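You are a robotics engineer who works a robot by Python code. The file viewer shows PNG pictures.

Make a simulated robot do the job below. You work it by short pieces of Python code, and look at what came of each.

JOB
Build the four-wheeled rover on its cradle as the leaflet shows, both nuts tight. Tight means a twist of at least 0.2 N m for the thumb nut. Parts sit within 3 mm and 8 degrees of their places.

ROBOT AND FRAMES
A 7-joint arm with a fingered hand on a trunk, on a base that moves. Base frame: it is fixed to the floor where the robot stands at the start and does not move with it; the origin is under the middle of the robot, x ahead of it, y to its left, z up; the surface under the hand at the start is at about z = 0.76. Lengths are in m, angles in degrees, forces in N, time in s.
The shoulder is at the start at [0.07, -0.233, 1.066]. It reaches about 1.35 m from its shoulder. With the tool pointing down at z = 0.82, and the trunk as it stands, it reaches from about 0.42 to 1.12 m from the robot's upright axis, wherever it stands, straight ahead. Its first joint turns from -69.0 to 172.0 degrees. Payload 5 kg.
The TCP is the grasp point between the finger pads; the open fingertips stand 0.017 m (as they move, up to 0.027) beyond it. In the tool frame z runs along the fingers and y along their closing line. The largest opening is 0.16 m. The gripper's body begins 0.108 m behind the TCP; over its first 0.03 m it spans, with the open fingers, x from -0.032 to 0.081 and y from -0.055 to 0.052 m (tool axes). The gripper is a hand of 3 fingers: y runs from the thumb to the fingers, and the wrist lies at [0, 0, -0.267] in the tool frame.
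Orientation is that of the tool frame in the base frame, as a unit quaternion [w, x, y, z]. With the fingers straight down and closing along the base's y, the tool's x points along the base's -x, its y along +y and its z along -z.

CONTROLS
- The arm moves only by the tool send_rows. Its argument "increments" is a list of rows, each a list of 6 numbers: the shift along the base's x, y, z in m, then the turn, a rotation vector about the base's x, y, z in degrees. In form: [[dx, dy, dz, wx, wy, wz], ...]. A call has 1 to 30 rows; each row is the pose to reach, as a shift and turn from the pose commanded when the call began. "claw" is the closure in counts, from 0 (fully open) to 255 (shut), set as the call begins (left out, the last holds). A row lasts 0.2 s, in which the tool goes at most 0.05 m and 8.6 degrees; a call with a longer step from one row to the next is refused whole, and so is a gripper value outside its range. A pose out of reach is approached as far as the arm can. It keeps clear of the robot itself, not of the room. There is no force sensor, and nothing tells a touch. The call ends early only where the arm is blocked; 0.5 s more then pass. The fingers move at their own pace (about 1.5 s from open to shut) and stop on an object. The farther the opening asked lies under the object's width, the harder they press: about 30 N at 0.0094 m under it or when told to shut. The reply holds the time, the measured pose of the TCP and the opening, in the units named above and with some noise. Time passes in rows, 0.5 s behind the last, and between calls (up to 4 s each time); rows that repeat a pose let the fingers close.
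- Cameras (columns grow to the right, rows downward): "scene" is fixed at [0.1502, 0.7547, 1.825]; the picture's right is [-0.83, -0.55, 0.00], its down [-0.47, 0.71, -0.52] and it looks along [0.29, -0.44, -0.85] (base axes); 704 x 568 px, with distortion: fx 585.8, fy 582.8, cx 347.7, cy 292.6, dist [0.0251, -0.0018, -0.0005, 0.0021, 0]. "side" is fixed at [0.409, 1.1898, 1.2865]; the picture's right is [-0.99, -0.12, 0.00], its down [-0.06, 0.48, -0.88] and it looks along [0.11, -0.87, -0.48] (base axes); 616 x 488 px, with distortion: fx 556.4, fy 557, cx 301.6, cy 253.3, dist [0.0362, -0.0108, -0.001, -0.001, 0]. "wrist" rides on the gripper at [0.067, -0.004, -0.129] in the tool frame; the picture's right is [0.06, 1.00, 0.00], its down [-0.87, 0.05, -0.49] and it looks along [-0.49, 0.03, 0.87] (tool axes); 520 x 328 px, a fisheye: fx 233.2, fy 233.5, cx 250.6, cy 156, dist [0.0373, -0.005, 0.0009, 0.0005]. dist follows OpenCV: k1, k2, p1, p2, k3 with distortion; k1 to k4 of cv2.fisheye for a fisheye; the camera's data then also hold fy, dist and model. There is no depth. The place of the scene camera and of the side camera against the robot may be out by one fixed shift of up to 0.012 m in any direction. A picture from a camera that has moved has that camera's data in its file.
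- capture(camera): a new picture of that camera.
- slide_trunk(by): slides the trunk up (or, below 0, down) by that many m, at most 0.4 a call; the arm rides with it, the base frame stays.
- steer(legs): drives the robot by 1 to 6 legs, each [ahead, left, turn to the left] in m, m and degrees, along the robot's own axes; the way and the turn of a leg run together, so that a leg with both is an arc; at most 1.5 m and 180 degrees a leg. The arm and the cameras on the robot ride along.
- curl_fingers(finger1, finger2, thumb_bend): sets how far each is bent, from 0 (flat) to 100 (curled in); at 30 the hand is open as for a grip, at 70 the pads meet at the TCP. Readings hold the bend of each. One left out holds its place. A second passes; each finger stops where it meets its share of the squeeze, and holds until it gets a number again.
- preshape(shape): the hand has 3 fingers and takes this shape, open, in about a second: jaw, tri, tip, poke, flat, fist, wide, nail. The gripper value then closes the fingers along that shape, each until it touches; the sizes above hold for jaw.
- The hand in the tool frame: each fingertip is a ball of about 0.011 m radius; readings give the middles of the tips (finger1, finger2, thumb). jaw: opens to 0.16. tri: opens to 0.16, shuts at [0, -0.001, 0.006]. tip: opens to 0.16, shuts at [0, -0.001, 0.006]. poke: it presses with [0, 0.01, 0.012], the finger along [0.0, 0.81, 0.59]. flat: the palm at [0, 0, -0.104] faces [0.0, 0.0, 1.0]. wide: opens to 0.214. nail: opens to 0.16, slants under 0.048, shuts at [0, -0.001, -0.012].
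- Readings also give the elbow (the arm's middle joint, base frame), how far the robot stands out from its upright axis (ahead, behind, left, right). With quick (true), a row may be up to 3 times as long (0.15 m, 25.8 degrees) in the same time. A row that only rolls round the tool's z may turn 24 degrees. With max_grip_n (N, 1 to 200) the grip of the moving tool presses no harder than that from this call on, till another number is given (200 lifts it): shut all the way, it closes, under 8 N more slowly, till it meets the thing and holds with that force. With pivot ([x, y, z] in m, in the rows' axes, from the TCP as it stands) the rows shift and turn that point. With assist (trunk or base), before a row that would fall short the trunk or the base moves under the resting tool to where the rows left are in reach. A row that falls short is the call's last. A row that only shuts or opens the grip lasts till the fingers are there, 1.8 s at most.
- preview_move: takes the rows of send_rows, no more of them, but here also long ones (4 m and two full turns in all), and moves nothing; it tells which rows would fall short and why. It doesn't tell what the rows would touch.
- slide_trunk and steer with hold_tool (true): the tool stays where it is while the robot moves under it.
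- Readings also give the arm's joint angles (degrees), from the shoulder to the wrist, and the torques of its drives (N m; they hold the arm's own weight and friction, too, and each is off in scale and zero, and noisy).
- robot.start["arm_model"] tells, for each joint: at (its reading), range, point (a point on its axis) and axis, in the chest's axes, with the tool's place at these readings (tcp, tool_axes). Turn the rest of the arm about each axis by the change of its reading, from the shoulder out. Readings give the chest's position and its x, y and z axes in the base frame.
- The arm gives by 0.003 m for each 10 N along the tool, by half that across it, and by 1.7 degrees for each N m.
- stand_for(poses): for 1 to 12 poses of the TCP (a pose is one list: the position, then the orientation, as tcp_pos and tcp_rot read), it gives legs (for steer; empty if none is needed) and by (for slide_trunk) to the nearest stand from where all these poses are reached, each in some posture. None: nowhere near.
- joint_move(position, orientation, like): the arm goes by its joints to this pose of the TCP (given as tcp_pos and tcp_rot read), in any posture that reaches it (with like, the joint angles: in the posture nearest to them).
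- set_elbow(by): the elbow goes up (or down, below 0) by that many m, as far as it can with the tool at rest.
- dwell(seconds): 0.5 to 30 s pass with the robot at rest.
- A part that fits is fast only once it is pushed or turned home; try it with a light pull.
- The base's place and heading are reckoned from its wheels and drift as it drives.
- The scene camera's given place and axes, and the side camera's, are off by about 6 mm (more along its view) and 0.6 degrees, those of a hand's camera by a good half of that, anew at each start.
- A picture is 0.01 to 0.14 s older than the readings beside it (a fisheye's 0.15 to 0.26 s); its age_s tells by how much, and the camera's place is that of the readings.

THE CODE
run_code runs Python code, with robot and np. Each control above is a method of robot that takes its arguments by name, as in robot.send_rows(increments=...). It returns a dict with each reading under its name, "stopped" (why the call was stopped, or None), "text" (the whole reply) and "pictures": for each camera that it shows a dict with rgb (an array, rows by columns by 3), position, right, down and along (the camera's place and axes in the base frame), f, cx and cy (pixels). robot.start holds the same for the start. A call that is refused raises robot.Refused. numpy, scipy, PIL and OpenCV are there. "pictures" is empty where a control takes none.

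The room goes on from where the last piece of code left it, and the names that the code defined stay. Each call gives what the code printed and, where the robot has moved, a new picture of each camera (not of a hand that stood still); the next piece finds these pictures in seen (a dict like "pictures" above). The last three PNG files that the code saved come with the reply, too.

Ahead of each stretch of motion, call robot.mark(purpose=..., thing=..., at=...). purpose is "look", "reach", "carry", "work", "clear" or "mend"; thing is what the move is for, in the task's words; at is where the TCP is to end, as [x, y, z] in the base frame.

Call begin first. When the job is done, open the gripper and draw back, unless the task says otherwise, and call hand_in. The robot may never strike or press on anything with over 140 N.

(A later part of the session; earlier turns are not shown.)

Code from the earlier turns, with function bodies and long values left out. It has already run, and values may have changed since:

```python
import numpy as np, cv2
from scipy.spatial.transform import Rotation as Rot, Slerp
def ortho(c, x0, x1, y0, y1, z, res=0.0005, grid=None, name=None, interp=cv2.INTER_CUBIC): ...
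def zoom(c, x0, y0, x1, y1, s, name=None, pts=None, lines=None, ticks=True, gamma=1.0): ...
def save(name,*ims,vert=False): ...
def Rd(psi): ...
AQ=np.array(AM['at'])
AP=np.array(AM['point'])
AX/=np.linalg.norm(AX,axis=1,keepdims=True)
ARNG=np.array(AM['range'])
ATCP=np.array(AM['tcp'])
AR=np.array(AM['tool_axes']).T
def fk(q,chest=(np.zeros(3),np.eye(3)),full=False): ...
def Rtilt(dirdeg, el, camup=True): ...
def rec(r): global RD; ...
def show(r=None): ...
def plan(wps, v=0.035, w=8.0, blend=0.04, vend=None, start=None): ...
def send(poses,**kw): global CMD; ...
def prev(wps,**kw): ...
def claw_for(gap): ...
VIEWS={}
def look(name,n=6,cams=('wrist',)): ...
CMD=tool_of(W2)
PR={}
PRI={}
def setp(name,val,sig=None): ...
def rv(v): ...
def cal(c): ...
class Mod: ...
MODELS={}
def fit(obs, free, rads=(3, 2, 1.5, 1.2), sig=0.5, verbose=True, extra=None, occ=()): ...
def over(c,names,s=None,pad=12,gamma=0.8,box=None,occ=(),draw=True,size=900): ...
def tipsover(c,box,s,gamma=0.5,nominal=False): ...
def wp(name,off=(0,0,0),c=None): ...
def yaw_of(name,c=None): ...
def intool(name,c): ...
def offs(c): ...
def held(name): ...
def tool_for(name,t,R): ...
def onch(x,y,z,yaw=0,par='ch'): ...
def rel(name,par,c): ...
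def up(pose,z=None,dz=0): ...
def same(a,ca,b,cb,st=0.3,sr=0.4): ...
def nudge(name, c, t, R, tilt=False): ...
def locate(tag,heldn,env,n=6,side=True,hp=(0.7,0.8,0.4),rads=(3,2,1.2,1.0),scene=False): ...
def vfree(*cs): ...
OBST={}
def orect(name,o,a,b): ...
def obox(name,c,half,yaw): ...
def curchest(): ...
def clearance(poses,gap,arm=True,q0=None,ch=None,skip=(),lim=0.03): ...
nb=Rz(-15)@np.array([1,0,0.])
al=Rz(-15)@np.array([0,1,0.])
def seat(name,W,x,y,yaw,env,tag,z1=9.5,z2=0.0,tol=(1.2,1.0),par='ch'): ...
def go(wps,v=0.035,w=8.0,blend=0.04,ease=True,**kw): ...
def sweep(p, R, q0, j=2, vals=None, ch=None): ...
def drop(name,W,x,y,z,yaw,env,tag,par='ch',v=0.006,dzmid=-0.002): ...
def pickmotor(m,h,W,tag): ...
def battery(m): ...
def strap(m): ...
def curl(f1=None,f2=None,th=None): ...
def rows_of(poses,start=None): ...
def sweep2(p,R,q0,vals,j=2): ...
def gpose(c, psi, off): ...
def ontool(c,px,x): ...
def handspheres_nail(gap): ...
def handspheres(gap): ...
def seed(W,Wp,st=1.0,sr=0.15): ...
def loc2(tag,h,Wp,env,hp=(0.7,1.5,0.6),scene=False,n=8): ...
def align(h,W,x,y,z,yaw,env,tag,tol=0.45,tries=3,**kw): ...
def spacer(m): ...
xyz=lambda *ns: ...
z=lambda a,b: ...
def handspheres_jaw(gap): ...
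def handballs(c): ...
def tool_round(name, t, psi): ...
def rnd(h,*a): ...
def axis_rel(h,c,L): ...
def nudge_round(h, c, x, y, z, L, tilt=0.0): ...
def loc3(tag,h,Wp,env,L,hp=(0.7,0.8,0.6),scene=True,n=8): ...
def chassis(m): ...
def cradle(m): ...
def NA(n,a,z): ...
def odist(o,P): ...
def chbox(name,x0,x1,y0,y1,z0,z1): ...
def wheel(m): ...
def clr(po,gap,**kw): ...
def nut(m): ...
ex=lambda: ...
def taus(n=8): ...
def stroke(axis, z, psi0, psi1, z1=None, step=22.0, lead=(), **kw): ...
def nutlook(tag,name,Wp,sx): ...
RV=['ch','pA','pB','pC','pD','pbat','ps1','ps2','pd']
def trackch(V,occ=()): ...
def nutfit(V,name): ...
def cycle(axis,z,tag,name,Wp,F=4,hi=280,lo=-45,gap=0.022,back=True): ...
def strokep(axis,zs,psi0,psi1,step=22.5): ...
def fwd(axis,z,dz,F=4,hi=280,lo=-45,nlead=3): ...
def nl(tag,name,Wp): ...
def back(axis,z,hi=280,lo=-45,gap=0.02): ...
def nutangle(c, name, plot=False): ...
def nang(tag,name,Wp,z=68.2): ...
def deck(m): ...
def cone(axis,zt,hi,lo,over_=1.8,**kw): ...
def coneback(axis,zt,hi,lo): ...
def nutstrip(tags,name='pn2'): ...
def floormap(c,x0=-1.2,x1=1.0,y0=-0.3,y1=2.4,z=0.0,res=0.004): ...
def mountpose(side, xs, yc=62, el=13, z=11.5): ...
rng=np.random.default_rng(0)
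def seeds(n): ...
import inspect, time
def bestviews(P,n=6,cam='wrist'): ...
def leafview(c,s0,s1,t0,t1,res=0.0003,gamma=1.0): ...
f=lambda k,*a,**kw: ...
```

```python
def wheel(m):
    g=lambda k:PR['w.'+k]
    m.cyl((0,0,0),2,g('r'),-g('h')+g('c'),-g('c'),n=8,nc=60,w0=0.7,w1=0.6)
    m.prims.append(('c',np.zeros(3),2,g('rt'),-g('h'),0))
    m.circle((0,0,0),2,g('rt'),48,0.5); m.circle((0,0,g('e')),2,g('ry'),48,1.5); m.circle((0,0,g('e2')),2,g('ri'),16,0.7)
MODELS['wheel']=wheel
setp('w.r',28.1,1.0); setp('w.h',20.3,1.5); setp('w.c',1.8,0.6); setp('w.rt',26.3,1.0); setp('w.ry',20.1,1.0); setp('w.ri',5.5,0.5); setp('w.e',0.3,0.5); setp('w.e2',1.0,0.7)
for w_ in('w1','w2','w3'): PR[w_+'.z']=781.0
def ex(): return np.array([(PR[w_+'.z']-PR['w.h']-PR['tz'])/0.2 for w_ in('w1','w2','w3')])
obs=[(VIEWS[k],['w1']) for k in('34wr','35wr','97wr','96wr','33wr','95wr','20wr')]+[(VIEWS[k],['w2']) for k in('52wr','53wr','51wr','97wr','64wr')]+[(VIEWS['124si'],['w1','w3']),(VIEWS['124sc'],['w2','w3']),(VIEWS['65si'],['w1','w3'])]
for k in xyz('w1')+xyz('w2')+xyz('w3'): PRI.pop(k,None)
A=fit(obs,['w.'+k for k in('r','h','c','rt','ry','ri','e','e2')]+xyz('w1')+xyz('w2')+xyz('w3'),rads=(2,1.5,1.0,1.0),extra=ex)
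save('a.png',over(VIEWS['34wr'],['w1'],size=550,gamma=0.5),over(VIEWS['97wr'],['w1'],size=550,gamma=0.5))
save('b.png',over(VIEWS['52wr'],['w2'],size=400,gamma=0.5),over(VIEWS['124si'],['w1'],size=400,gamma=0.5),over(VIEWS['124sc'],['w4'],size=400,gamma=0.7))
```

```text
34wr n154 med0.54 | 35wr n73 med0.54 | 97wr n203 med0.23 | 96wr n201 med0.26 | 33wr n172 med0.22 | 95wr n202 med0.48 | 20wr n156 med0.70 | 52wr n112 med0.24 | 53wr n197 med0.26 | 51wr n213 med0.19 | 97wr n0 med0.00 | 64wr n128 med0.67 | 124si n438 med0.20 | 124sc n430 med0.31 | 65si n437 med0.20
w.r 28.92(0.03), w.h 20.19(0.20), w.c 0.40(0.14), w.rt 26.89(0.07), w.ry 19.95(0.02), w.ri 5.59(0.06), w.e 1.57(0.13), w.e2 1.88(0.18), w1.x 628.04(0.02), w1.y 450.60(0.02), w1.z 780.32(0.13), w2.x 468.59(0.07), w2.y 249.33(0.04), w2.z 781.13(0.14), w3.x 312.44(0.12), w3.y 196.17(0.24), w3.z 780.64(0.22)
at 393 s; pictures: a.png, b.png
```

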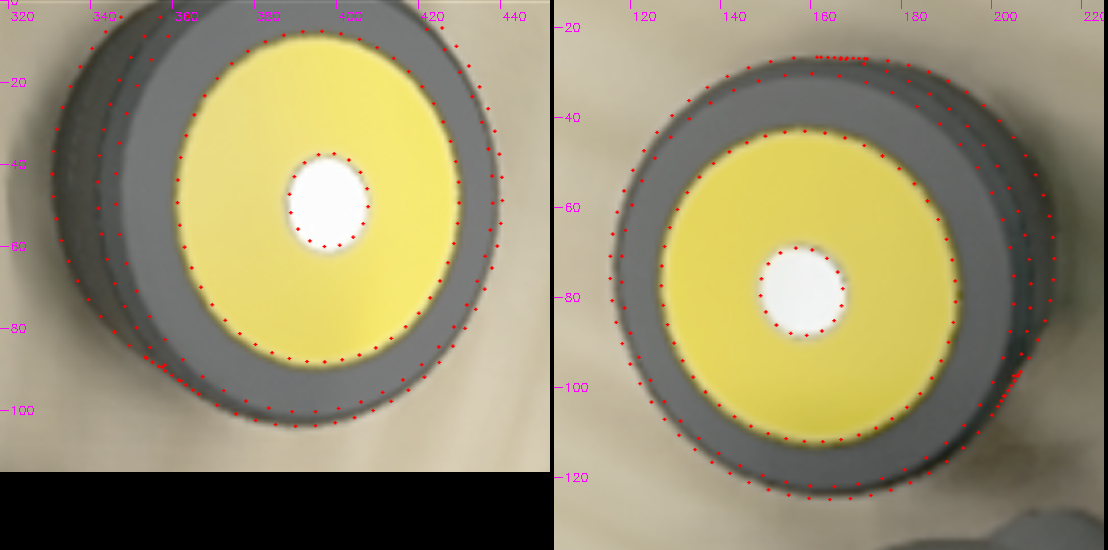

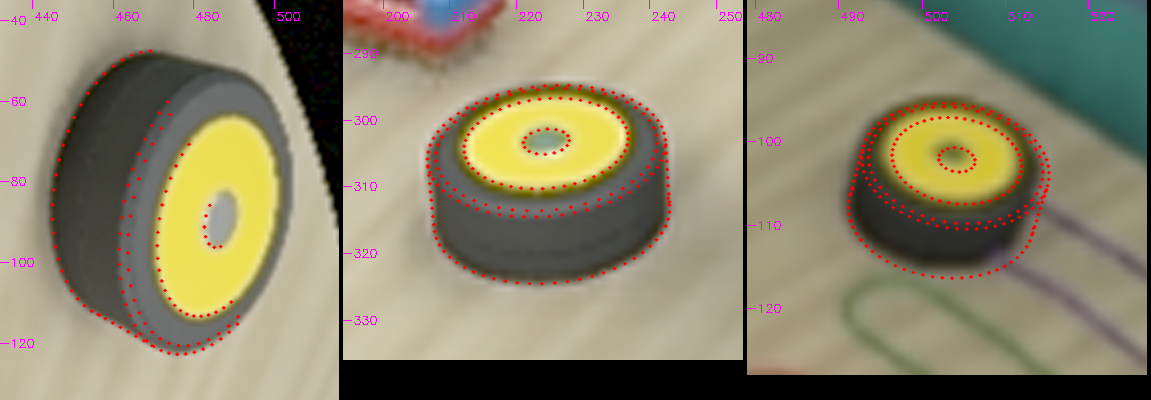

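```python
obs=[(VIEWS[k],['w1']) for k in('34wr','35wr','97wr','96wr','33wr','95wr')]+[(VIEWS[k],['w2']) for k in('52wr','53wr','51wr')]+[(VIEWS['124si'],['w1','w3']),(VIEWS['124sc'],['w2','w3']),(VIEWS['65si'],['w1','w3'])]
saveP=dict(PR); saveI=dict(PRI)
vf=vfree(*[c for c,_ in obs if c['cam']=='wrist'])
for k in vf: PRI[k]=(PR[k],0.5 if k[-2]=='.' else 0.08)
setp('w.c',1.5,0.5); setp('w.e',0.5,0.4); setp('w.e2',1.0,0.5); setp('w.r',28.6,1)
A=fit(obs,['w.'+k for k in('r','h','c','rt','ry','ri','e','e2')]+xyz('w1')+xyz('w2')+xyz('w3')+vf,rads=(2,1.5,1.0,1.0),extra=ex)
im1=over(VIEWS['34wr'],['w1'],size=550,gamma=0.8); im2=over(VIEWS['97wr'],['w1'],size=550,gamma=0.8)
for k in vf: PR[k]=saveP.get(k,0.); PRI[k]=saveI.get(k,PRI[k])
PR['w4.z']=PR['tz']+PR['w.h']; PRI['w4.z']=(PR['w4.z'],1.0); PR['w4.x']=493; PR['w4.y']=-486
fit([(VIEWS['124sc'],['w4']),(VIEWS['124si'],['w4']),(VIEWS['0sc'],['w4']),(VIEWS['0si'],['w4'])],xyz('w4'),rads=(3,2,1.2))
save('a.png',im1,im2)
save('b.png',over(VIEWS['124sc'],['w4'],pad=40,size=550),over(VIEWS['124si'],['w4'],pad=40,size=550))
print(wp('w4')@nb,wp('w4')@al, bestviews(wp('w4'),5))
save('c.png',ortho(cal(VIEWS['124sc']),0.15,0.65,-0.62,-0.1,0.762,res=0.0006,grid=0.05))
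```

```text
34wr n180 med0.15 | 35wr n179 med0.14 | 97wr n203 med0.19 | 96wr n203 med0.19 | 33wr n184 med0.12 | 95wr n207 med0.18 | 52wr n120 med0.32 | 53wr n215 med0.24 | 51wr n216 med0.21 | 124si n427 med0.19 | 124sc n422 med0.24 | 65si n426 med0.19
w.r 28.83(0.04), w.h 21.17(0.19), w.c 1.04(0.12), w.rt 26.57(0.06), w.ry 19.93(0.03), w.ri 5.53(0.05), w.e 1.00(0.11), w.e2 1.24(0.15), w1.x 628.05(0.11), w1.y 450.65(0.17), w1.z 781.34(0.17), w2.x 469.51(0.18), w2.y 249.57(0.19), w2.z 781.98(0.23), w3.x 312.44(0.12), w3.y 196.49(0.25), w3.z 781.49(0.21)
124sc n204 med0.20 | 124si n154 med0.22 | 0sc n202 med0.21 | 0si n186 med0.22
w4.x 493.28(0.22), w4.y -490.01(0.56), w4.z 779.94(0.36)
0.6032939898741355 -0.3456419247079929 [(0.397, '29wr', [22, 185]), (0.402, '27wr', [19, 180]), (1.012, '114wr', [36, 287])]
at 393 s; pictures: a.png, b.png, c.png
```

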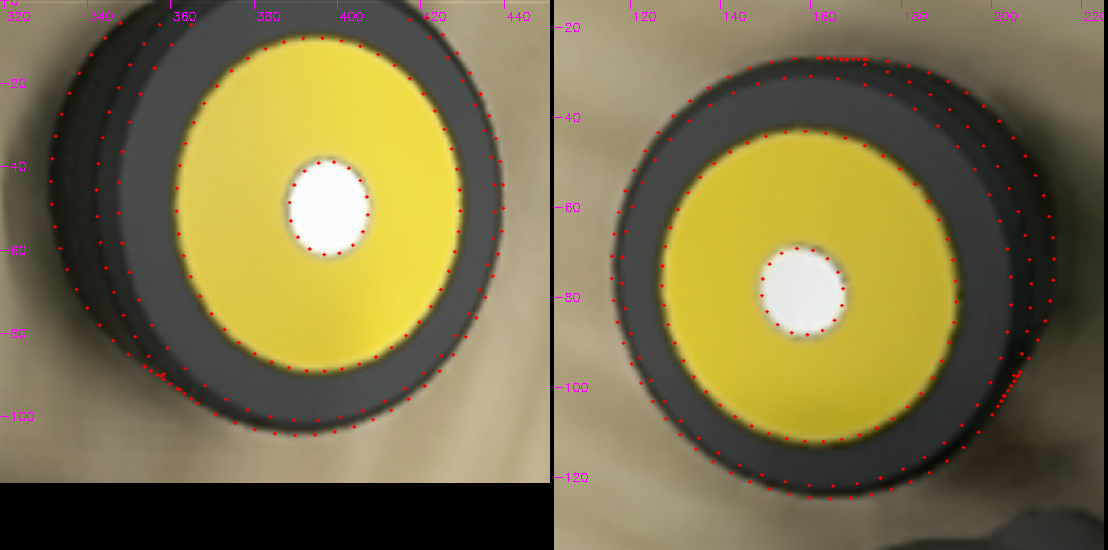

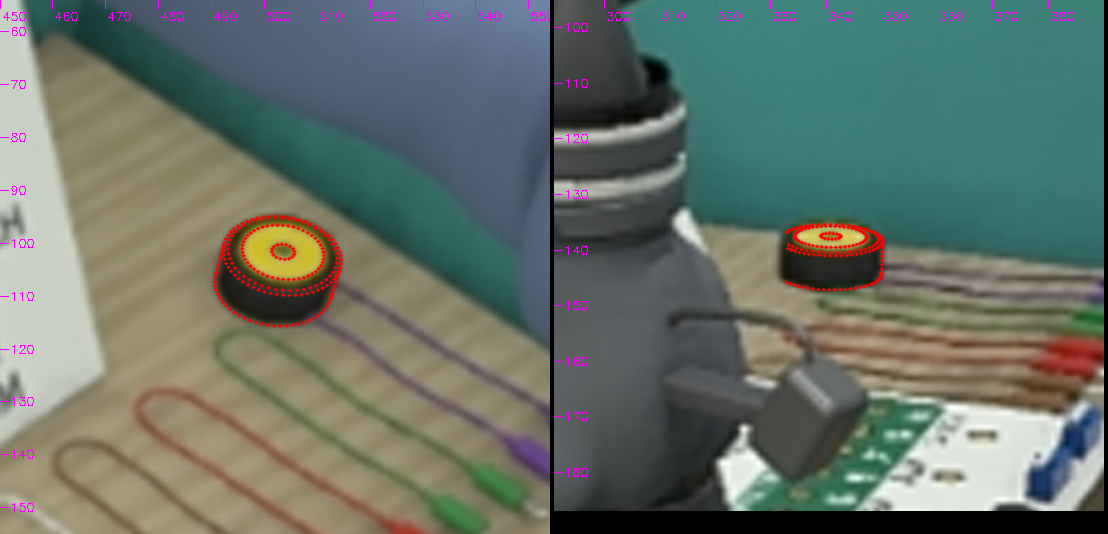

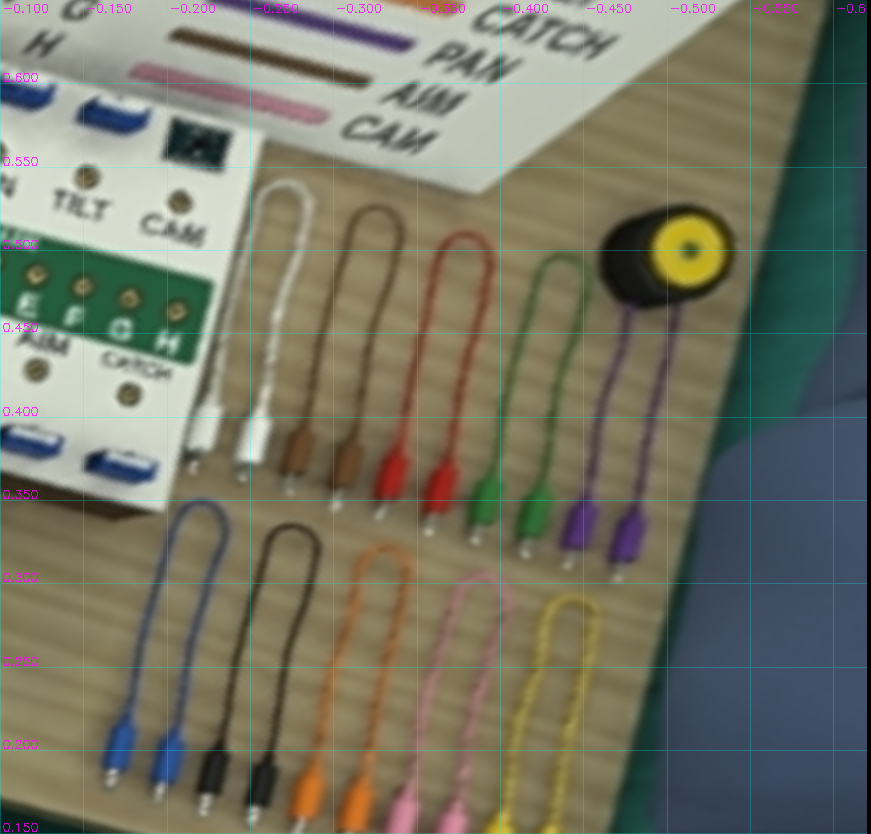

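```python
save('a.png',zoom(VIEWS['29wr'],0,140,90,230,6,gamma=0.7),zoom(VIEWS['27wr'],0,140,90,230,6,gamma=0.7))
save('b.png',zoom(VIEWS['0wr'],0,0,520,328,2.2,gamma=0.7))
print(np.round(fk(RD['joint angles'],curchest(),True)[2],3))
```

```text
[[0.062 0.299 1.42 ]
 [0.074 0.212 1.42 ]
 [0.234 0.161 1.419]
 [0.619 0.074 1.4  ]
 [0.527 0.462 1.25 ]
 [0.506 0.456 1.159]
 [0.506 0.456 1.104]]
at 393 s; pictures: a.png, b.png
```

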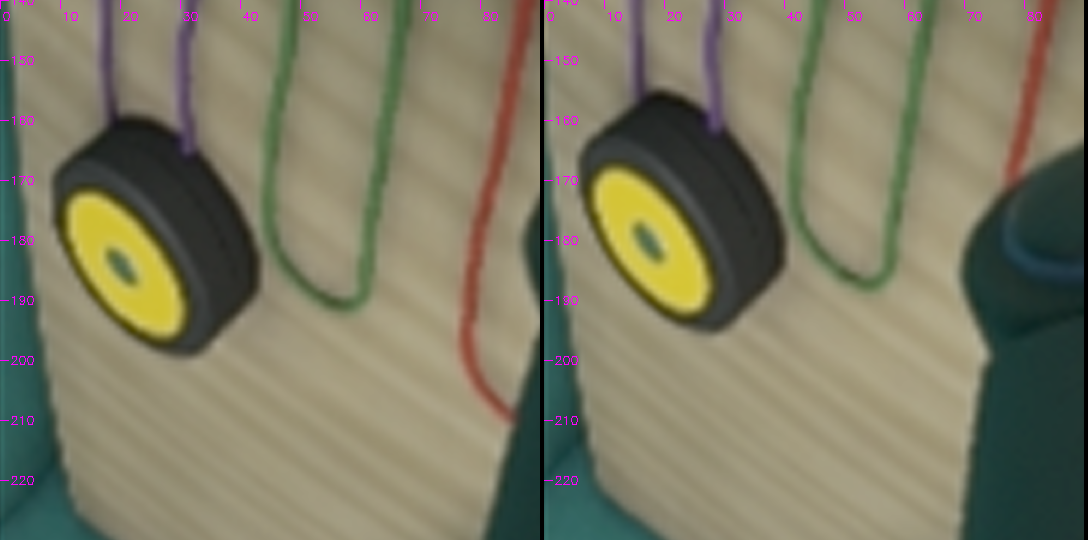

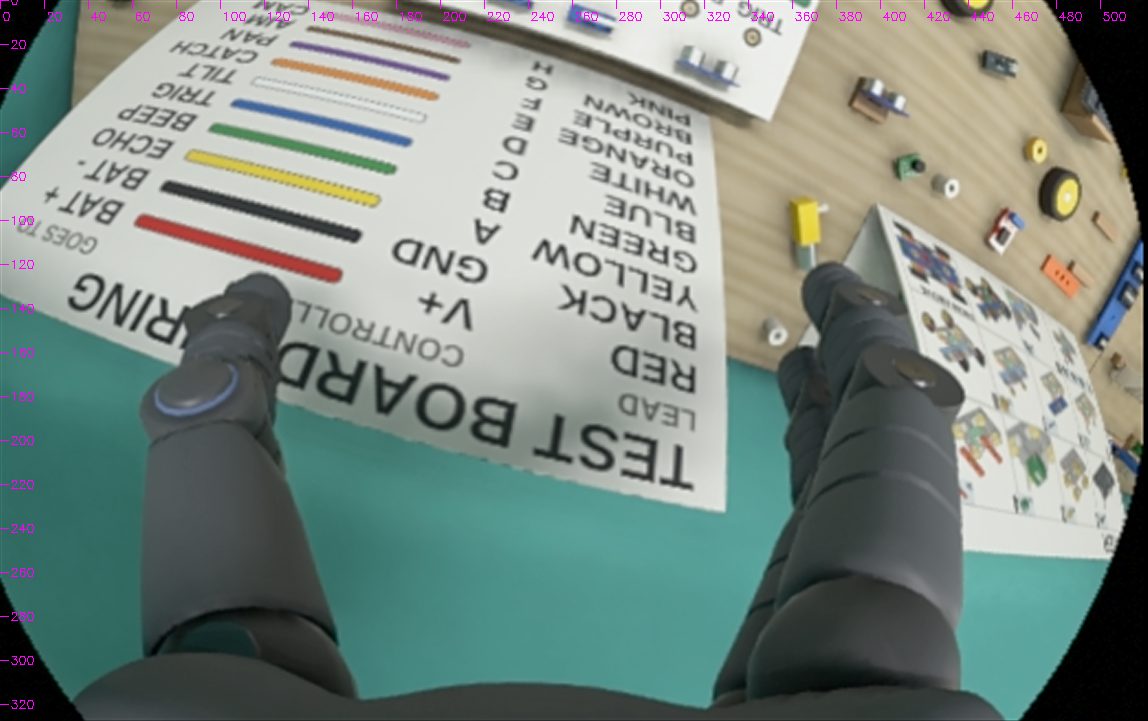

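```python
def brodr(ax,th):
    K=np.array([[0,-ax[2],ax[1]],[ax[2],0,-ax[0]],[-ax[1],ax[0],0]]); return np.eye(3)+np.sin(th)[:,None,None]*K+(1-np.cos(th))[:,None,None]*(K@K)
def bfk(q,ct,cR):
    R=cR.copy(); t=ct.copy(); pts=[]; axs=[]
    for i in range(7):
        pts.append(R@AP[i]+t); axs.append(R@AX[i]); Ri=brodr(AX[i],np.radians(q[:,i]-AQ[i]))
        t=t+np.einsum('nij,nj->ni',R,AP[i]-Ri@AP[i]); R=R@Ri
    return R@ATCP+t,R@AR,np.stack(pts,1),np.stack(axs,1)
def bik(p,R,ct,cR,q,iters=60,center=0.08):
    q=q.copy(); mid=ARNG.mean(1); half=(ARNG[:,1]-ARNG[:,0])/2
    for it in range(iters):
        pp,RR,pts,axs=bfk(q,ct,cR)
        e=np.c_[p-pp,0.3*Rot.from_matrix(R@RR.transpose(0,2,1)).as_rotvec()]
        J=np.concatenate([np.cross(axs,pp[:,None]-pts),0.3*axs],2).transpose(0,2,1)
        Jp=J.transpose(0,2,1)@np.linalg.inv(J@J.transpose(0,2,1)+2e-4*np.eye(6))
        mg=np.minimum(q-ARNG[:,0],ARNG[:,1]-q); g=-np.sign(q-mid)*np.exp(-mg/18.)*(center*2 if it<iters-6 else 0)
        dq=np.einsum('nij,nj->ni',Jp,e-np.einsum('nij,nj->ni',J,g))+g
        m=np.abs(dq).max(1,keepdims=True); dq*=np.minimum(1,0.3/np.maximum(m,1e-9))
        q=np.clip(q+np.degrees(dq),ARNG[:,0],ARNG[:,1])
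    pp,RR,pts,axs=bfk(q,ct,cR); err=np.linalg.norm(p-pp,axis=1)+0.3*np.linalg.norm(Rot.from_matrix(R@RR.transpose(0,2,1)).as_rotvec(),axis=1)
    return q,err,np.minimum(q-ARNG[:,0],ARNG[:,1]-q).min(1),pts
def armfree(pts,base):
    # least distance of the arm from walls, leaflets, the table top and the robot's own trunk
    s=np.linspace(0,1,7)[None,:,None]
    F=pts[:,4][:,None]+(pts[:,3]-pts[:,4])[:,None]*s; U=pts[:,1][:,None]+(pts[:,3]-pts[:,1])[:,None]*s[:,2:]
    P=np.concatenate([F,U,pts[:,5][:,None]],1); r=np.r_[np.linspace(0.055,0.075,7),np.full(5,0.085),0.042]
    Pf=P.reshape(-1,3); d=np.full(len(Pf),9.)
    for n in('leaf','test','wall','wallR','board'): d=np.minimum(d,odist(OBST[n],Pf))
    d=np.minimum(d,np.hypot(np.maximum(Pf[:,2]-0.7607,0),np.maximum(0.18-Pf@nb,0)))
    d=d.reshape(P.shape[:2])-r
    db=(np.linalg.norm(P[:,:7,:2]-base[:,None,:2],axis=2)-0.19-r[:7]).min(1)
    return np.minimum(d.min(1),db)
def bsearch(stands,pose,ns=10,q0=None,iters=60):
    stands=np.array(stands,float); n=len(stands)
    S=np.repeat(stands,ns,0); ct=np.c_[S[:,:2],1.0654+S[:,3]]; cR=brodr(np.array([0,0,1.]),np.radians(S[:,2]))
    q=rng.uniform(ARNG[:,0]*0.8,ARNG[:,1]*0.8,(n*ns,7)) if q0 is None else np.tile(np.array(q0,float).reshape(-1,7),(n,1))
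    q,e,m,pts=bik(pose[0][None],pose[1][None],ct,cR,q,iters); fr=armfree(pts,S)
    sc=np.where(e<0.002,np.minimum(m,fr*1e3*1.0),-99).reshape(n,ns); j=sc.argmax(1); i=np.arange(n)*ns+j
    return sc.max(1),q[i],pts[i],m[i],fr[i]
def pickpose(w,psi,tilt=13):
    R=Rd(psi); R=rv(R[:,1]*tilt*-1)@R
    if R[2,0]>0: R=Rd(psi); R=rv(R[:,1]*tilt)@R
    c=wp(w); c[2]=0.7607+0.017; return c-R[:,2]*0.006,R
now=[-0.023,0.4305,7.7,0.354]
t0=time.time()
for nm,po in (('w4',pickpose('w4',-105)),('w3',pickpose('w3',-105)),('w2',pickpose('w2',-105)),('Rn',mountpose(-1,-68)),('Rf',mountpose(-1,68))):
    r=bsearch([now],po,ns=60); print(nm,np.round(r[0],1),np.round(r[1]),'elbow',np.round(r[2][0,3],3),'m',np.round(r[3]),'free',np.round(r[4],3))
print(time.time()-t0); print(np.round(pickpose('w4',-105)[1],3),np.round(mountpose(-1,68)[1],3))
```

```text
w4 [29.5] [[ 58.  89. -98.  78. -54.  -5. 104.]] elbow [ 0.185 -0.339  1.394] m [30.] free [0.065]
w3 [6.5] [[  78.   38. -133.  138.  -72.  -35. -147.]] elbow [ 0.559 -0.048  1.306] m [6.] free [0.178]
w2 [11.7] [[  87.   34. -130.  123.  -67.  -20. -160.]] elbow [ 0.586 -0.013  1.371] m [12.] free [0.16]
Rn [23.3] [[-29.  36. -12. 121. -40.   9. 104.]] elbow [-0.071 -0.135  1.001] m [23.] free [0.074]
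Rf [32.3] [[-15.  41. -15. 112. -40.  14. 111.]] elbow [ 0.046 -0.155  0.995] m [32.] free [0.041]
0.909623384475708
[[ 0.252  0.966 -0.058]
 [ 0.941 -0.259 -0.217]
 [-0.225 -0.    -0.974]] [[ 0.059  0.964  0.257]
 [ 0.217 -0.264  0.94 ]
 [ 0.974  0.    -0.225]]
at 393 s; pictures: none, as the robot has not moved
```

```python
def tabledist(x,y):
    n=x*nb[0]+y*nb[1]; a=x*al[0]+y*al[1]
    poly=np.array([[0.18,-0.4],[0.18,0.81],[0.284,0.903],[0.42,0.91],[0.42,2.5]]); P=np.array([n,a]); d=9
    for A_,B_ in zip(poly[:-1],poly[1:]):
        t=np.clip((P-A_)@(B_-A_)/((B_-A_)@(B_-A_)),0,1); d=min(d,np.linalg.norm(P-A_-t*(B_-A_)))
    return d if n<np.interp(a,poly[:,1],poly[:,0]) else -d
ST=[(x,y,h,dz) for x in np.arange(-0.3,0.41,0.1) for y in np.arange(0.7,1.51,0.1) for h in range(-30,121,15) for dz in(0.354,0.2,0.05) if tabledist(x,y)>0.33]
print(len(ST)); t0=time.time()
sd=[[60,30,-80,90,40,60,0],[60,30,-80,90,-40,-60,0],[30,10,-30,70,0,-70,0],[30,10,-30,70,0,70,0]]
rLn=bsearch(ST,mountpose(1,-68),ns=6,iters=45); print(time.time()-t0)
i=np.argsort(-rLn[0])[:25]
for j in i: print(np.round(ST[j],2),round(rLn[0][j],1),np.round(rLn[1][j]),np.round(rLn[2][j,3],2),round(rLn[3][j]),round(rLn[4][j],3))
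```

```text
1848
9.363568782806396
[-0.3   1.5  75.    0.05] 51.5 [118.  95.  88.  73. -14.  13.  -3.] [0.46 1.29 1.08] 52 0.074
[-0.3   1.5  30.    0.05] 48.2 [57. 25. 91. 85. 34. 12. 35.] [0.37 1.3  0.85] 48 0.065
[-0.3  1.5 30.   0.2] 47.2 [49. 24. 98. 75. 32. 17. 47.] [0.33 1.29 0.94] 47 0.074
[-0.2   1.5  75.    0.05] 45.8 [106.  95. 101.  83. -14.   2.  -2.] [0.55 1.28 1.09] 46 0.074
[-0.3   1.4  45.    0.05] 45.6 [ 55.  32. 101.  94.  32.   9.  32.] [0.4  1.31 0.85] 46 0.055
[-0.1   1.5  75.    0.05] 45.2 [104.  98. 102.  91. -13.  -8.   0.] [0.64 1.26 1.08] 45 0.074
[-0.2   1.4  75.    0.05] 44.5 [126.  86.  86.  96. -19.  -2.   0.] [0.58 1.26 1.12] 44 0.074
[ -0.3    1.1  105.     0.05] 43.7 [120.  95.  84. 100.  -9.  14.  11.] [0.46 1.29 1.08] 44 0.074
[-0.3   1.3  75.    0.05] 43.6 [113.  77. 103.  96. -24.   8.   0.] [0.5  1.25 1.15] 44 0.074
[-0.3  1.3 90.   0.2] 43.5 [123. 103.  98.  79. -27.  12.   3.] [0.47 1.23 1.17] 44 0.074
[ -0.3   1.  105.    0.2] 43.1 [123.  96. 104.  97. -30.  18.  13.] [0.46 1.2  1.21] 43 0.074
[-0.1  1.5 60.   0.2] 42.8 [ -23.   90. -104.   87.  -39.  -12.   -5.] [0.61 1.14 1.24] 43 0.074
[-0.2   1.5  30.    0.35] 42.7 [ 35.  20. 103.  71.  33.  14.  62.] [0.33 1.28 0.99] 43 0.074
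[-0.3   1.4  90.    0.05] 42.2 [105. 105.  99.  77. -11.  13.   1.] [0.46 1.29 1.07] 42 0.074
[ -0.2    1.   105.     0.35] 42.2 [ -22.   72. -105.   93.  -31.   15.   24.] [0.53 1.17 1.23] 42 0.074
[ -0.3    1.2  105.     0.05] 42.2 [105. 105.  98.  91.  -8.  13.   8.] [0.46 1.3  1.07] 42 0.074
[ -0.1    1.   105.     0.35] 42.1 [ -21.   70. -104.  102.  -32.    6.   31.] [0.63 1.17 1.21] 42 0.074
[-0.2   1.3  90.    0.05] 41.9 [102.  96. 105.  99. -13.  -0.   5.] [0.58 1.27 1.09] 42 0.074
[-0.3  1.3 45.   0.2] 41.8 [ 45.  19. 103.  93.  39.  13.  49.] [0.32 1.29 0.89] 42 0.074
[-0.1   1.5  60.    0.05] 41.7 [108.  79. 105.  98. -20. -11.  -2.] [0.65 1.23 1.13] 42 0.074
[ -0.2    1.2  105.     0.05] 41.2 [100. 106. 106. 102. -11.   2.   8.] [0.57 1.28 1.08] 41 0.074
[-0.2   1.5  60.    0.05] 41.2 [ -23.  103. -106.   89.  -36.   -5.  -15.] [0.53 1.19 1.21] 41 0.074
[-0.2   1.4  60.    0.05] 41.2 [129.  70. 100. 101. -35.  -5.  -6.] [0.56 1.18 1.21] 41 0.074
[-0.1  1.5 75.   0.2] 41.1 [117. 106. 104.  81. -28.  -7.  -1.] [0.61 1.21 1.17] 41 0.074
[ -0.3   0.9 105.    0.2] 41.1 [129.  89. 104. 102. -36.  21.  15.] [0.45 1.16 1.25] 41 0.074
at 393 s; pictures: none, as the robot has not moved
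```

```python
ST=[(x,y,h,dz) for x in np.arange(-0.3,0.31,0.1) for y in np.arange(0.4,1.31,0.1) for h in range(45,151,15) for dz in(0.354,) if tabledist(x,y)>0.33]
print(len(ST)); sd=[[-21,70,-104,102,-32,6,31],[-10,50,-110,110,-50,10,60],[20,60,-120,110,-60,0,30],[-20,90,-90,100,-10,0,0]]
rLn=bsearch(ST,mountpose(1,-68),ns=4,q0=sd,iters=60); rLf=bsearch(ST,mountpose(1,68),ns=4,q0=sd,iters=60)
sc_=np.minimum(rLn[0],rLf[0]); S_=np.array(ST)
for h in range(45,151,15):
    print('heading',h,' y=',np.round(np.arange(0.4,1.31,0.1),1))
    for x in np.arange(-0.3,0.31,0.1):
        row=[]
        for y in np.arange(0.4,1.31,0.1):
            k=np.where((np.abs(S_[:,0]-x)<1e-6)&(np.abs(S_[:,1]-y)<1e-6)&(S_[:,2]==h))[0]
            row.append('  . ' if len(k)==0 else '%4d'%max(sc_[k[0]],-9))
        print('  x=%5.1f'%x,''.join(row))
```

```text
384
heading 45  y= [0.4 0.5 0.6 0.7 0.8 0.9 1.  1.1 1.2 1.3]
  x= -0.3   -9  -9  -9  -9  -9  -9  -9  -9  -9  -9
  x= -0.2   -9  -9  -9  -9  -9  -9  -9  -9  -9  -9
  x= -0.1   -9  -9  -9  -9  -9  -9  -9  -9  -9  -9
  x=  0.0   .   .   -9  -9  -9  -9  -9  -9  -9   0
  x=  0.1   .   .   .   .   .   .   -9  -9  -9   2
  x=  0.2   .   .   .   .   .   .   .   -9  -9   5
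  x=  0.3   .   .   .   .   .   .   .    0   1   8
heading 60  y= [0.4 0.5 0.6 0.7 0.8 0.9 1.  1.1 1.2 1.3]
  x= -0.3   -9  -9  -9  -9  -9  -9  -9  -9   3  13
  x= -0.2   -9  -9  -9  -9  -9  -9  -9  -9   5  15
  x= -0.1   -9  -9  -9  -9  -9  -9  -9  -9   7  18
  x=  0.0   .   .   -9  -9  -9  -9  -9   1  10  20
  x=  0.1   .   .   .   .   .   .    0   4  12  22
  x=  0.2   .   .   .   .   .   .   .    7  15  23
  x=  0.3   .   .   .   .   .   .   .   -1  16  23
heading 75  y= [0.4 0.5 0.6 0.7 0.8 0.9 1.  1.1 1.2 1.3]
  x= -0.3   -9  -9  -9  -9  -9  -9   4  14  24  34
  x= -0.2   -9  -9  -9  -9  -9  -9   7  16  27  37
  x= -0.1   -9  -9  -9  -9  -9   0   9  19  29  39
  x=  0.0   .   .   -9  -9   0   4  12  21  30  40
  x=  0.1   .   .   .   .   .   .   14  22  30  40
  x=  0.2   .   .   .   .   .   .   .   23  30  39
  x=  0.3   .   .   .   .   .   .   .   15  29  38
heading 90  y= [0.4 0.5 0.6 0.7 0.8 0.9 1.  1.1 1.2 1.3]
  x= -0.3   -9  -9  -9  -9   7  17  28  38  37  28
  x= -0.2   -9  -9  -9   0   9  19  29  39  39  31
  x= -0.1   -9  -9  -9   3  12  21  31  40  39  32
  x=  0.0   .   .    2   7  15  23  31  37  39  33
  x=  0.1   .   .   .   .   .   .   27  33  39  33
  x=  0.2   .   .   .   .   .   .   .   31  39  33
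  x=  0.3   .   .   .   .   .   .   .   31  39  33
heading 105  y= [0.4 0.5 0.6 0.7 0.8 0.9 1.  1.1 1.2 1.3]
  x= -0.3   -9  -9   9  20  32  42  36  29  20  -9
  x= -0.2   -9   2  12  23  33  43  38  32  25  17
  x= -0.1   -9   4  15  25  34  37  40  34  28  21
  x=  0.0   .   .   18  26  27  30  35  35  30  24
  x=  0.1   .   .   .   .   .   .   30  37  31  26
  x=  0.2   .   .   .   .   .   .   .   35  33  27
  x=  0.3   .   .   .   .   .   .   .   34  34  29
heading 120  y= [0.4 0.5 0.6 0.7 0.8 0.9 1.  1.1 1.2 1.3]
  x= -0.3   10  24  38  40  34  28  21  14  -9  -9
  x= -0.2   13  26  39  43  38  32  26  20  14  -9
  x= -0.1   16  28  36  36  37  35  30  25  19  12
  x=  0.0   .   .   28  28  30  34  33  28  23  17
  x=  0.1   .   .   .   .   .   .   35  31  26  20
  x=  0.2   .   .   .   .   .   .   .   33  28  23
  x=  0.3   .   .   .   .   .   .   .   36  31  26
heading 135  y= [0.4 0.5 0.6 0.7 0.8 0.9 1.  1.1 1.2 1.3]
  x= -0.3   40  34  28  23  19  14   9  -9  -9  -9
  x= -0.2   44  40  35  30  25  21  16  11  -9  -9
  x= -0.1   44  40  39  35  30  26  22  17  12  -9
  x=  0.0   .   .   31  31  34  30  26  22  17  11
  x=  0.1   .   .   .   .   .   .   29  26  21  16
  x=  0.2   .   .   .   .   .   .   .   29  25  20
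  x=  0.3   .   .   .   .   .   .   .   33  28  24
heading 150  y= [0.4 0.5 0.6 0.7 0.8 0.9 1.  1.1 1.2 1.3]
  x= -0.3   14  12  11   9   7   5  -9  -9  -9  -9
  x= -0.2   23  22  20  18  15  12   8  -9  -9  -9
  x= -0.1   33  30  27  25  22  19  15  11   6  -9
  x=  0.0   .   .   33  30  27  24  21  17  13  -9
  x=  0.1   .   .   .   .   .   .   26  22  19  13
  x=  0.2   .   .   .   .   .   .   .   27  23  19
  x=  0.3   .   .   .   .   .   .   .   17  28  18
at 393 s; pictures: none, as the robot has not moved
```

```python
MP={'mcu':np.array([0.528,0.300,0.768]),'red':np.array([0.688,0.370,0.772]),'beep':np.array([0.652,0.222,0.77]),'son':np.array([0.600,0.160,0.785])}
rows_=[]
for n,P in MP.items():
    bv=bestviews(P,14); print(n,bv); ims=[]; used=[]
    for d,k,uv in bv:
        pos=cal(VIEWS[k])['position']
        if any(np.linalg.norm(pos-u_)<0.03 for u_ in used): continue
        used.append(pos); r=int(0.036/d*233)
        im=zoom(VIEWS[k],uv[0]-r,uv[1]-r,uv[0]+r,uv[1]+r,150/r,gamma=0.7,ticks=False)[:298,:298].copy(); cv2.putText(im,k,(4,16),0,0.6,(255,0,255),1); ims.append(im)
        if len(ims)==4: break
    rows_.append(np.concatenate(ims,1))
save('a.png',*rows_[:2],vert=True); save('b.png',*rows_[2:],vert=True)
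```

```text
mcu [(0.208, '52wr', [415, 150]), (0.218, '97wr', [336, 223]), (0.22, '96wr', [335, 222]), (0.233, '53wr', [395, 132]), (0.234, '51wr', [391, 131]), (0.243, '95wr', [326, 195]), (0.27, '64wr', [95, 108]), (0.272, '20wr', [293, 218]), (0.279, '19wr', [293, 209]), (0.296, '111wr', [115, 113]), (0.297, '63wr', [108, 94]), (0.299, '115wr', [117, 118]), (0.3, '110wr', [116, 112]), (0.3, '116wr', [115, 117])]
red [(0.224, '52wr', [241, 247]), (0.247, '51wr', [239, 219]), (0.247, '53wr', [242, 221]), (0.266, '42wr', [50, 102]), (0.274, '41wr', [57, 99]), (0.285, '20wr', [430, 147]), (0.291, '19wr', [426, 139]), (0.292, '40wr', [71, 90]), (0.296, '39wr', [75, 89]), (0.297, '38wr', [77, 91]), (0.306, '37wr', [86, 84]), (0.308, '24wr', [409, 196]), (0.314, '23wr', [406, 191]), (0.32, '102wr', [409, 113])]
beep [(0.142, '52wr', [243, 74]), (0.177, '53wr', [245, 66]), (0.178, '51wr', [243, 64]), (0.228, '97wr', [465, 118]), (0.229, '96wr', [462, 117]), (0.237, '12wr', [277, 250]), (0.251, '95wr', [437, 99]), (0.257, '11wr', [272, 227]), (0.36, '20wr', [380, 242]), (0.364, '19wr', [380, 234]), (0.376, '64wr', [77, 188]), (0.389, '111wr', [95, 195]), (0.392, '115wr', [100, 199]), (0.393, '110wr', [96, 193])]
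son [(0.221, '12wr', [362, 234]), (0.239, '11wr', [348, 209]), (0.279, '97wr', [481, 187]), (0.28, '96wr', [479, 186]), (0.295, '95wr', [461, 163]), (0.382, '64wr', [26, 167]), (0.387, '20wr', [344, 280]), (0.39, '19wr', [345, 273]), (0.4, '111wr', [49, 171]), (0.4, '63wr', [38, 151]), (0.402, '62wr', [38, 149]), (0.404, '110wr', [50, 168]), (0.404, '115wr', [54, 177]), (0.405, '116wr', [52, 176])]
at 393 s; pictures: a.png, b.png
```

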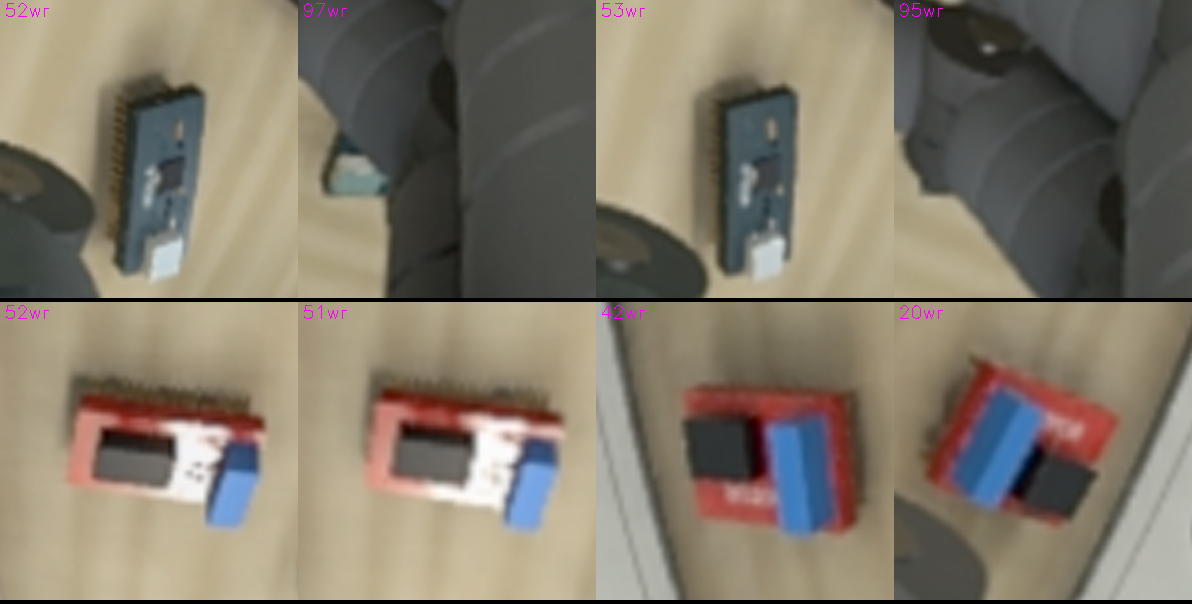

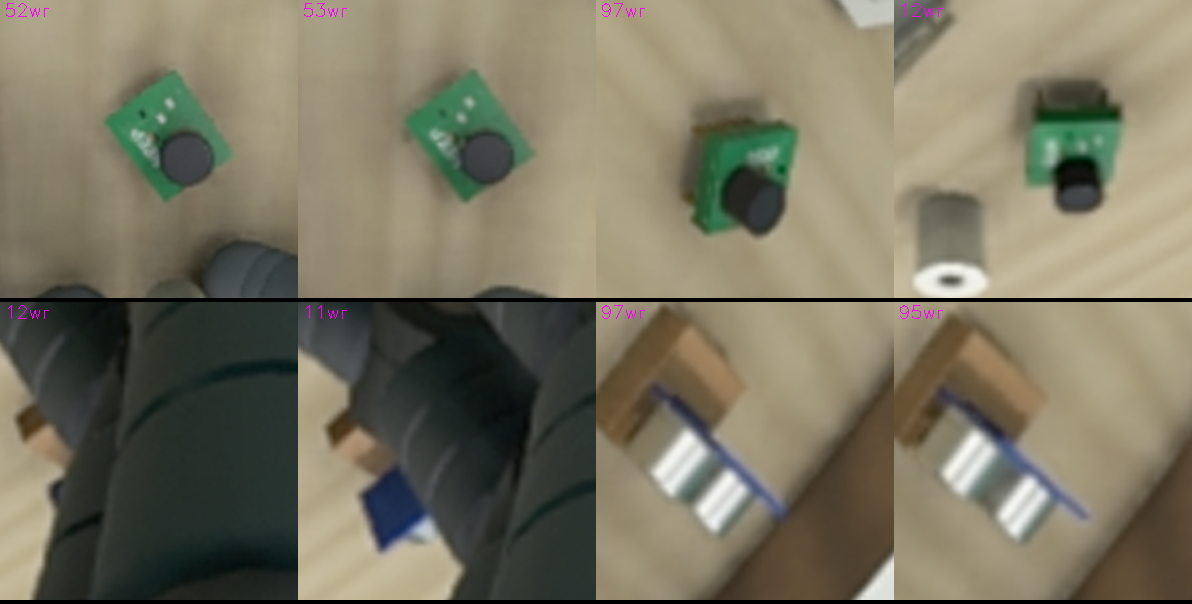

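```python
ims=[ortho(cal(VIEWS[k]),0.43,0.57,0.21,0.35,0.770,res=0.00035,grid=0.02) for k in('52wr','20wr','124sc')]
save('a.png',*ims)
```

```text
at 393 s; pictures: a.png
```

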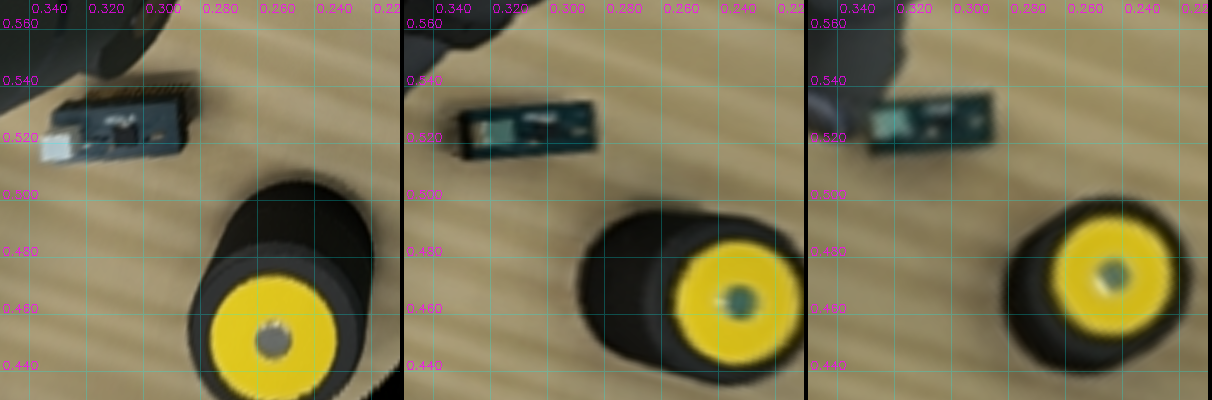

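```python
obox('mcu',[0.525,0.306,0.767],[0.0095,0.023,0.007],4.5)
for w_ in('w1','w2','w3','w4'): c_=wp(w_); OBST[w_]=('c',np.array([c_[0],c_[1],0.771]),0.029,0.0105)
TILT=10.
def pickpose(w,psi,tilt=TILT,h=0.0134):
    # the lower fingertip's middle h over the table; the wheel's middle 1.9 mm toward the fingers
    R=Rd(psi); R=rv(R[:,1]*tilt)@R
    if R[2,0]>0: R=Rd(psi); R=rv(-R[:,1]*tilt)@R
    c=wp(w); c[2]=PR['tz']*1e-3+h+0.015*np.sin(np.radians(tilt)); return c-R@np.array([0,0.0019,0.006]),R
def mountR(side,tilt=TILT,roll=0): 
    return rv(onch(0,0,0)[1][:,1]*roll)@Rtilt(yaw_of('ch')-side*90,tilt)
def mountnom(side,xs,yin,tilt=TILT,roll=0):
    # yin: |y| of the wheel's inner face
    R=mountR(side,tilt,roll); c=onch(xs,side*(yin+16.0),11.5)[0]; return c-R@np.array([0,0.0019,0.006]),R
q0=np.array(RD['joint angles'])
for w_ in('w2','w3'):
  for psi in(20,0,-20,-40,-60,-80,-100,-120):
    po=pickpose(w_,psi); r=bsearch([now],po,ns=1,q0=[q0]); H=handspheres(0.075); S=H[:,:3]@po[1].T+po[0]
    print(w_,psi,np.round(r[0],1),np.round(r[1][0]),np.round(r[2][0,3],2),'mcu %.1f'%((odist(OBST['mcu'],S)-H[:,3]).min()*1e3))
for xs in(68,-68):
  for yin in(52,80,120):
    po=mountnom(-1,xs,yin); r=bsearch([now],po,ns=30); print(xs,yin,np.round(r[0],1),np.round(r[1][0]),np.round(r[2][0,3:6],3).tolist(),r[3].round(),r[4].round(3))
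```

```text
w2 20 [13.7] [  69.   55. -111.  130.  -60.  -41.   54.] [ 0.45 -0.18  1.29] mcu 38.4
w2 0 [13.6] [  73.   51. -115.  130.  -63.  -43.   81.] [ 0.48 -0.15  1.29] mcu 21.9
w2 -20 [14.1] [  77.   46. -120.  130.  -66.  -41.  108.] [ 0.52 -0.11  1.31] mcu 7.9
w2 -40 [15.1] [  79.   42. -124.  129.  -69.  -38.  133.] [ 0.54 -0.08  1.32] mcu 0.2
w2 -60 [13.6] [  81.   40. -124.  127.  -70.  -34.  155.] [ 0.56 -0.06  1.33] mcu 2.3
w2 -80 [-99.] [  79.   40. -121.  126.  -74.  -29.  172.] [ 0.55 -0.06  1.32] mcu 0.9
w2 -100 [-99.] [  72.   43. -110.  124.  -81.  -27.  172.] [ 0.53 -0.09  1.28] mcu 16.2
w2 -120 [-99.] [  68.   45. -103.  122.  -83.  -24.  172.] [ 0.51 -0.1   1.25] mcu 33.1
w3 20 [2.1] [  51.   66. -106.  142.  -54.  -57.   45.] [ 0.33 -0.26  1.25] mcu 200.0
w3 0 [1.8] [  59.   59. -115.  142.  -63.  -60.   81.] [ 0.4  -0.22  1.25] mcu 183.9
w3 -20 [1.9] [  68.   50. -127.  142.  -70.  -59.  118.] [ 0.48 -0.15  1.26] mcu 166.0
w3 -40 [2.4] [  73.   42. -133.  142.  -73.  -55.  148.] [ 0.52 -0.09  1.27] mcu 152.2
w3 -60 [1.] [  75.   40. -133.  141.  -74.  -50.  171.] [ 0.54 -0.07  1.28] mcu 148.0
w3 -80 [-99.] [  74.   41. -129.  140.  -76.  -44.  172.] [ 0.53 -0.08  1.28] mcu 145.6
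w3 -100 [-99.] [  72.   44. -125.  138.  -77.  -40.  172.] [ 0.52 -0.1   1.27] mcu 149.0
w3 -120 [-99.] [  69.   48. -119.  137.  -77.  -36.  172.] [ 0.49 -0.13  1.26] mcu 162.5
68 52 [26.2] [ 30.  63. -91. 111.  16.  21. 130.] [[0.282, -0.25, 1.176], [0.395, 0.057, 0.903], [0.437, 0.131, 0.863]] [33.] [0.026]
68 80 [24.5] [ 34.  65. -97. 111.  19.  23. 131.] [[0.284, -0.26, 1.198], [0.385, 0.032, 0.905], [0.43, 0.104, 0.863]] [33.] [0.025]
68 120 [24.5] [ 34.  68. -99. 111.  21.  26. 132.] [[0.272, -0.275, 1.22], [0.372, -0.003, 0.908], [0.419, 0.065, 0.863]] [33.] [0.025]
-68 52 [24.9] [-29.  35. -11. 119. -40.  12. 102.] [[-0.077, -0.128, 0.998], [0.279, 0.083, 0.898], [0.306, 0.166, 0.863]] [25.] [0.06]
-68 80 [25.7] [-32.  25.   2. 118. -56.  12.  98.] [[-0.131, -0.058, 0.971], [0.273, 0.056, 0.897], [0.299, 0.139, 0.863]] [26.] [0.06]
-68 120 [25.5] [-35.  34.  -1. 118. -47.  17. 100.] [[-0.121, -0.13, 1.017], [0.261, 0.021, 0.905], [0.288, 0.101, 0.863]] [26.] [0.06]
at 393 s; pictures: none, as the robot has not moved
```

```python
W=VIEWS['124wr']; print(np.round(offs(W)[0]*1e3,2))
G=pickpose('w2',-10); G=(G[0]-np.array([-0.0005,0.0003,0.0015]),G[1])
wps=[up(CMD,dz=0.04),(np.array([0.485,0.30,0.915]),G[1]),up(G,dz=0.014)]
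po=plan(wps,v=0.04,blend=[0.03,0.07]); q=clr(po,0.078,lim=0.03); print(prev(wps,v=0.04,blend=[0.03,0.07]))
print(np.round([p for p,R in po],3).tolist())
```

```text
[-0.39  0.7   1.5 ]
{'deck': (26.7, 0, 12), 'skB': (27.3, 0, 12), 'w2': (11.2, 11, 0), 'mcu': (18.9, 11, 12)} rows 12 ik err 0.0000 margin (6.8, 5, array([  92.,   40., -123.,  137.,  -70.,  -31.,  112.])) q end [  76.   49. -117.  131.  -67.  -42.   96.]
every row is in reach
fingertips at the last pose, as now bent (base frame): [[0.457, 0.271, 0.788], [0.486, 0.267, 0.793], [0.463, 0.223, 0.792]]
[[0.513, 0.455, 0.9], [0.511, 0.444, 0.923], [0.505, 0.408, 0.923], [0.498, 0.369, 0.92], [0.49, 0.331, 0.912], [0.483, 0.299, 0.892], [0.478, 0.276, 0.86], [0.473, 0.261, 0.825], [0.47, 0.251, 0.804], [0.469, 0.249, 0.798], [0.469, 0.248, 0.796], [0.469, 0.248, 0.795]]
at 393 s; pictures: scene, wrist, side
```

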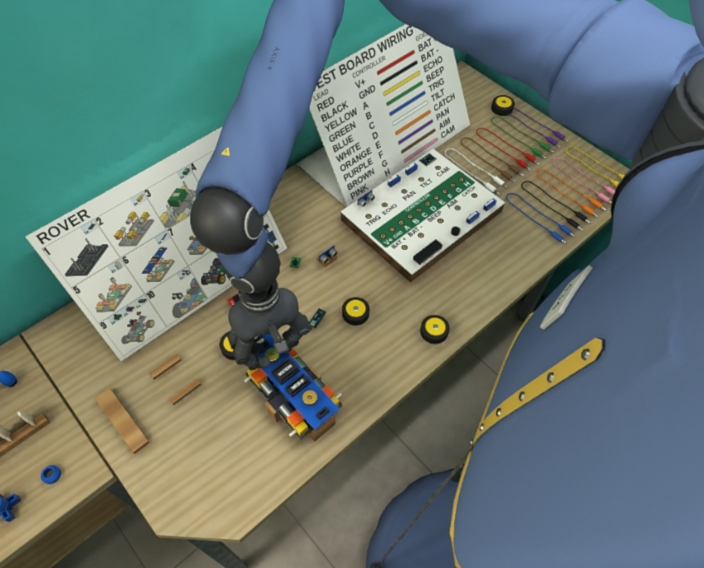

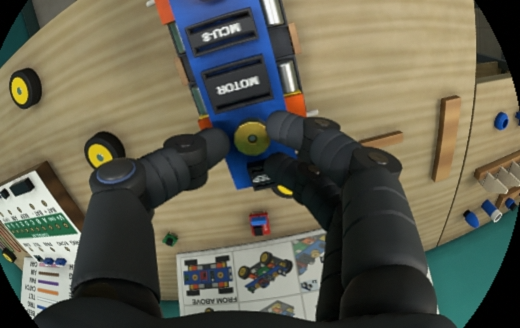

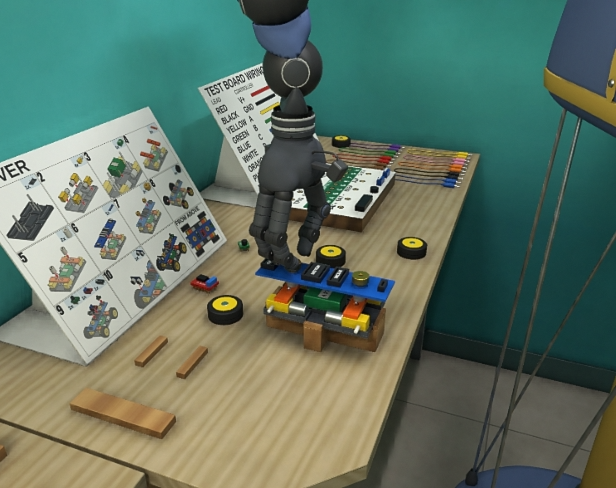

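```python
robot.mark(purpose='reach',thing='first wheel',at=[float(x) for x in G[0]])
ok=send(po,claw=claw_for(0.078),max_grip_n=14); show()
Wp=W; V=look('125',6,('wrist','side','scene')); W=V[0]; seed(W,Wp)
fit([(W,['w2','w3']+RV+['cr'])],vfree(W),rads=(4,3,2,1.2),verbose=2)
print(np.round(offs(W)[0]*1e3,2),np.round(np.degrees(Rot.from_matrix(offs(W)[1]).as_rotvec()),2),intool('w2',W))
save('a.png',over(W,['w2','w3']+RV+['cr'],box=(0,0,520,328),s=2.2))
save('b.png',tipsover(V[1],(280,200,390,290),6),tipsover(V[2],(310,260,410,350),6))
```

```text
t 395.6 stop None p [0.4662 0.2459 0.7974] psi -10.27 z [ 0.1711 -0.0334 -0.9847] gap 0.0775 q [82.0, 46.0, -125.5, 132.6, -63.1, -41.1, 99.6] 
  tau [36.31, 4.74, 9.72, 7.93, -0.23, -0.58, -0.22] tips [[0.0151, 0.0492, 0.0062], [-0.0146, 0.0492, 0.0075], [0.0005, -0.0507, 0.0052]] base [-0.0282, 0.4374, 7.7] chest [-0.0234, 0.428, 1.4185]
125 tool [0.4671 0.2464 0.7964] psi -10.27 z [ 0.1718 -0.0317 -0.9846] meas-cmd mm [-1.58 -1.2   1.24] deg [-0.04 -0.06 -0.27] gap 0.0775
125wr n458 med0.35
v125wr.x 2.10(0.10), v125wr.y 1.88(0.05), v125wr.z -0.29(0.15), v125wr.rx -0.26(0.06), v125wr.ry -0.07(0.08), v125wr.rz -0.00(0.05)
[0.52 0.69 0.95] [-0.31 -0.12 -0.27] (array([ -2.3983,   1.4126, -13.8929]), array([ 2.1109,  9.9615, 10.4343]))
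at 396 s; pictures: scene, wrist, side, a.png, b.png
```

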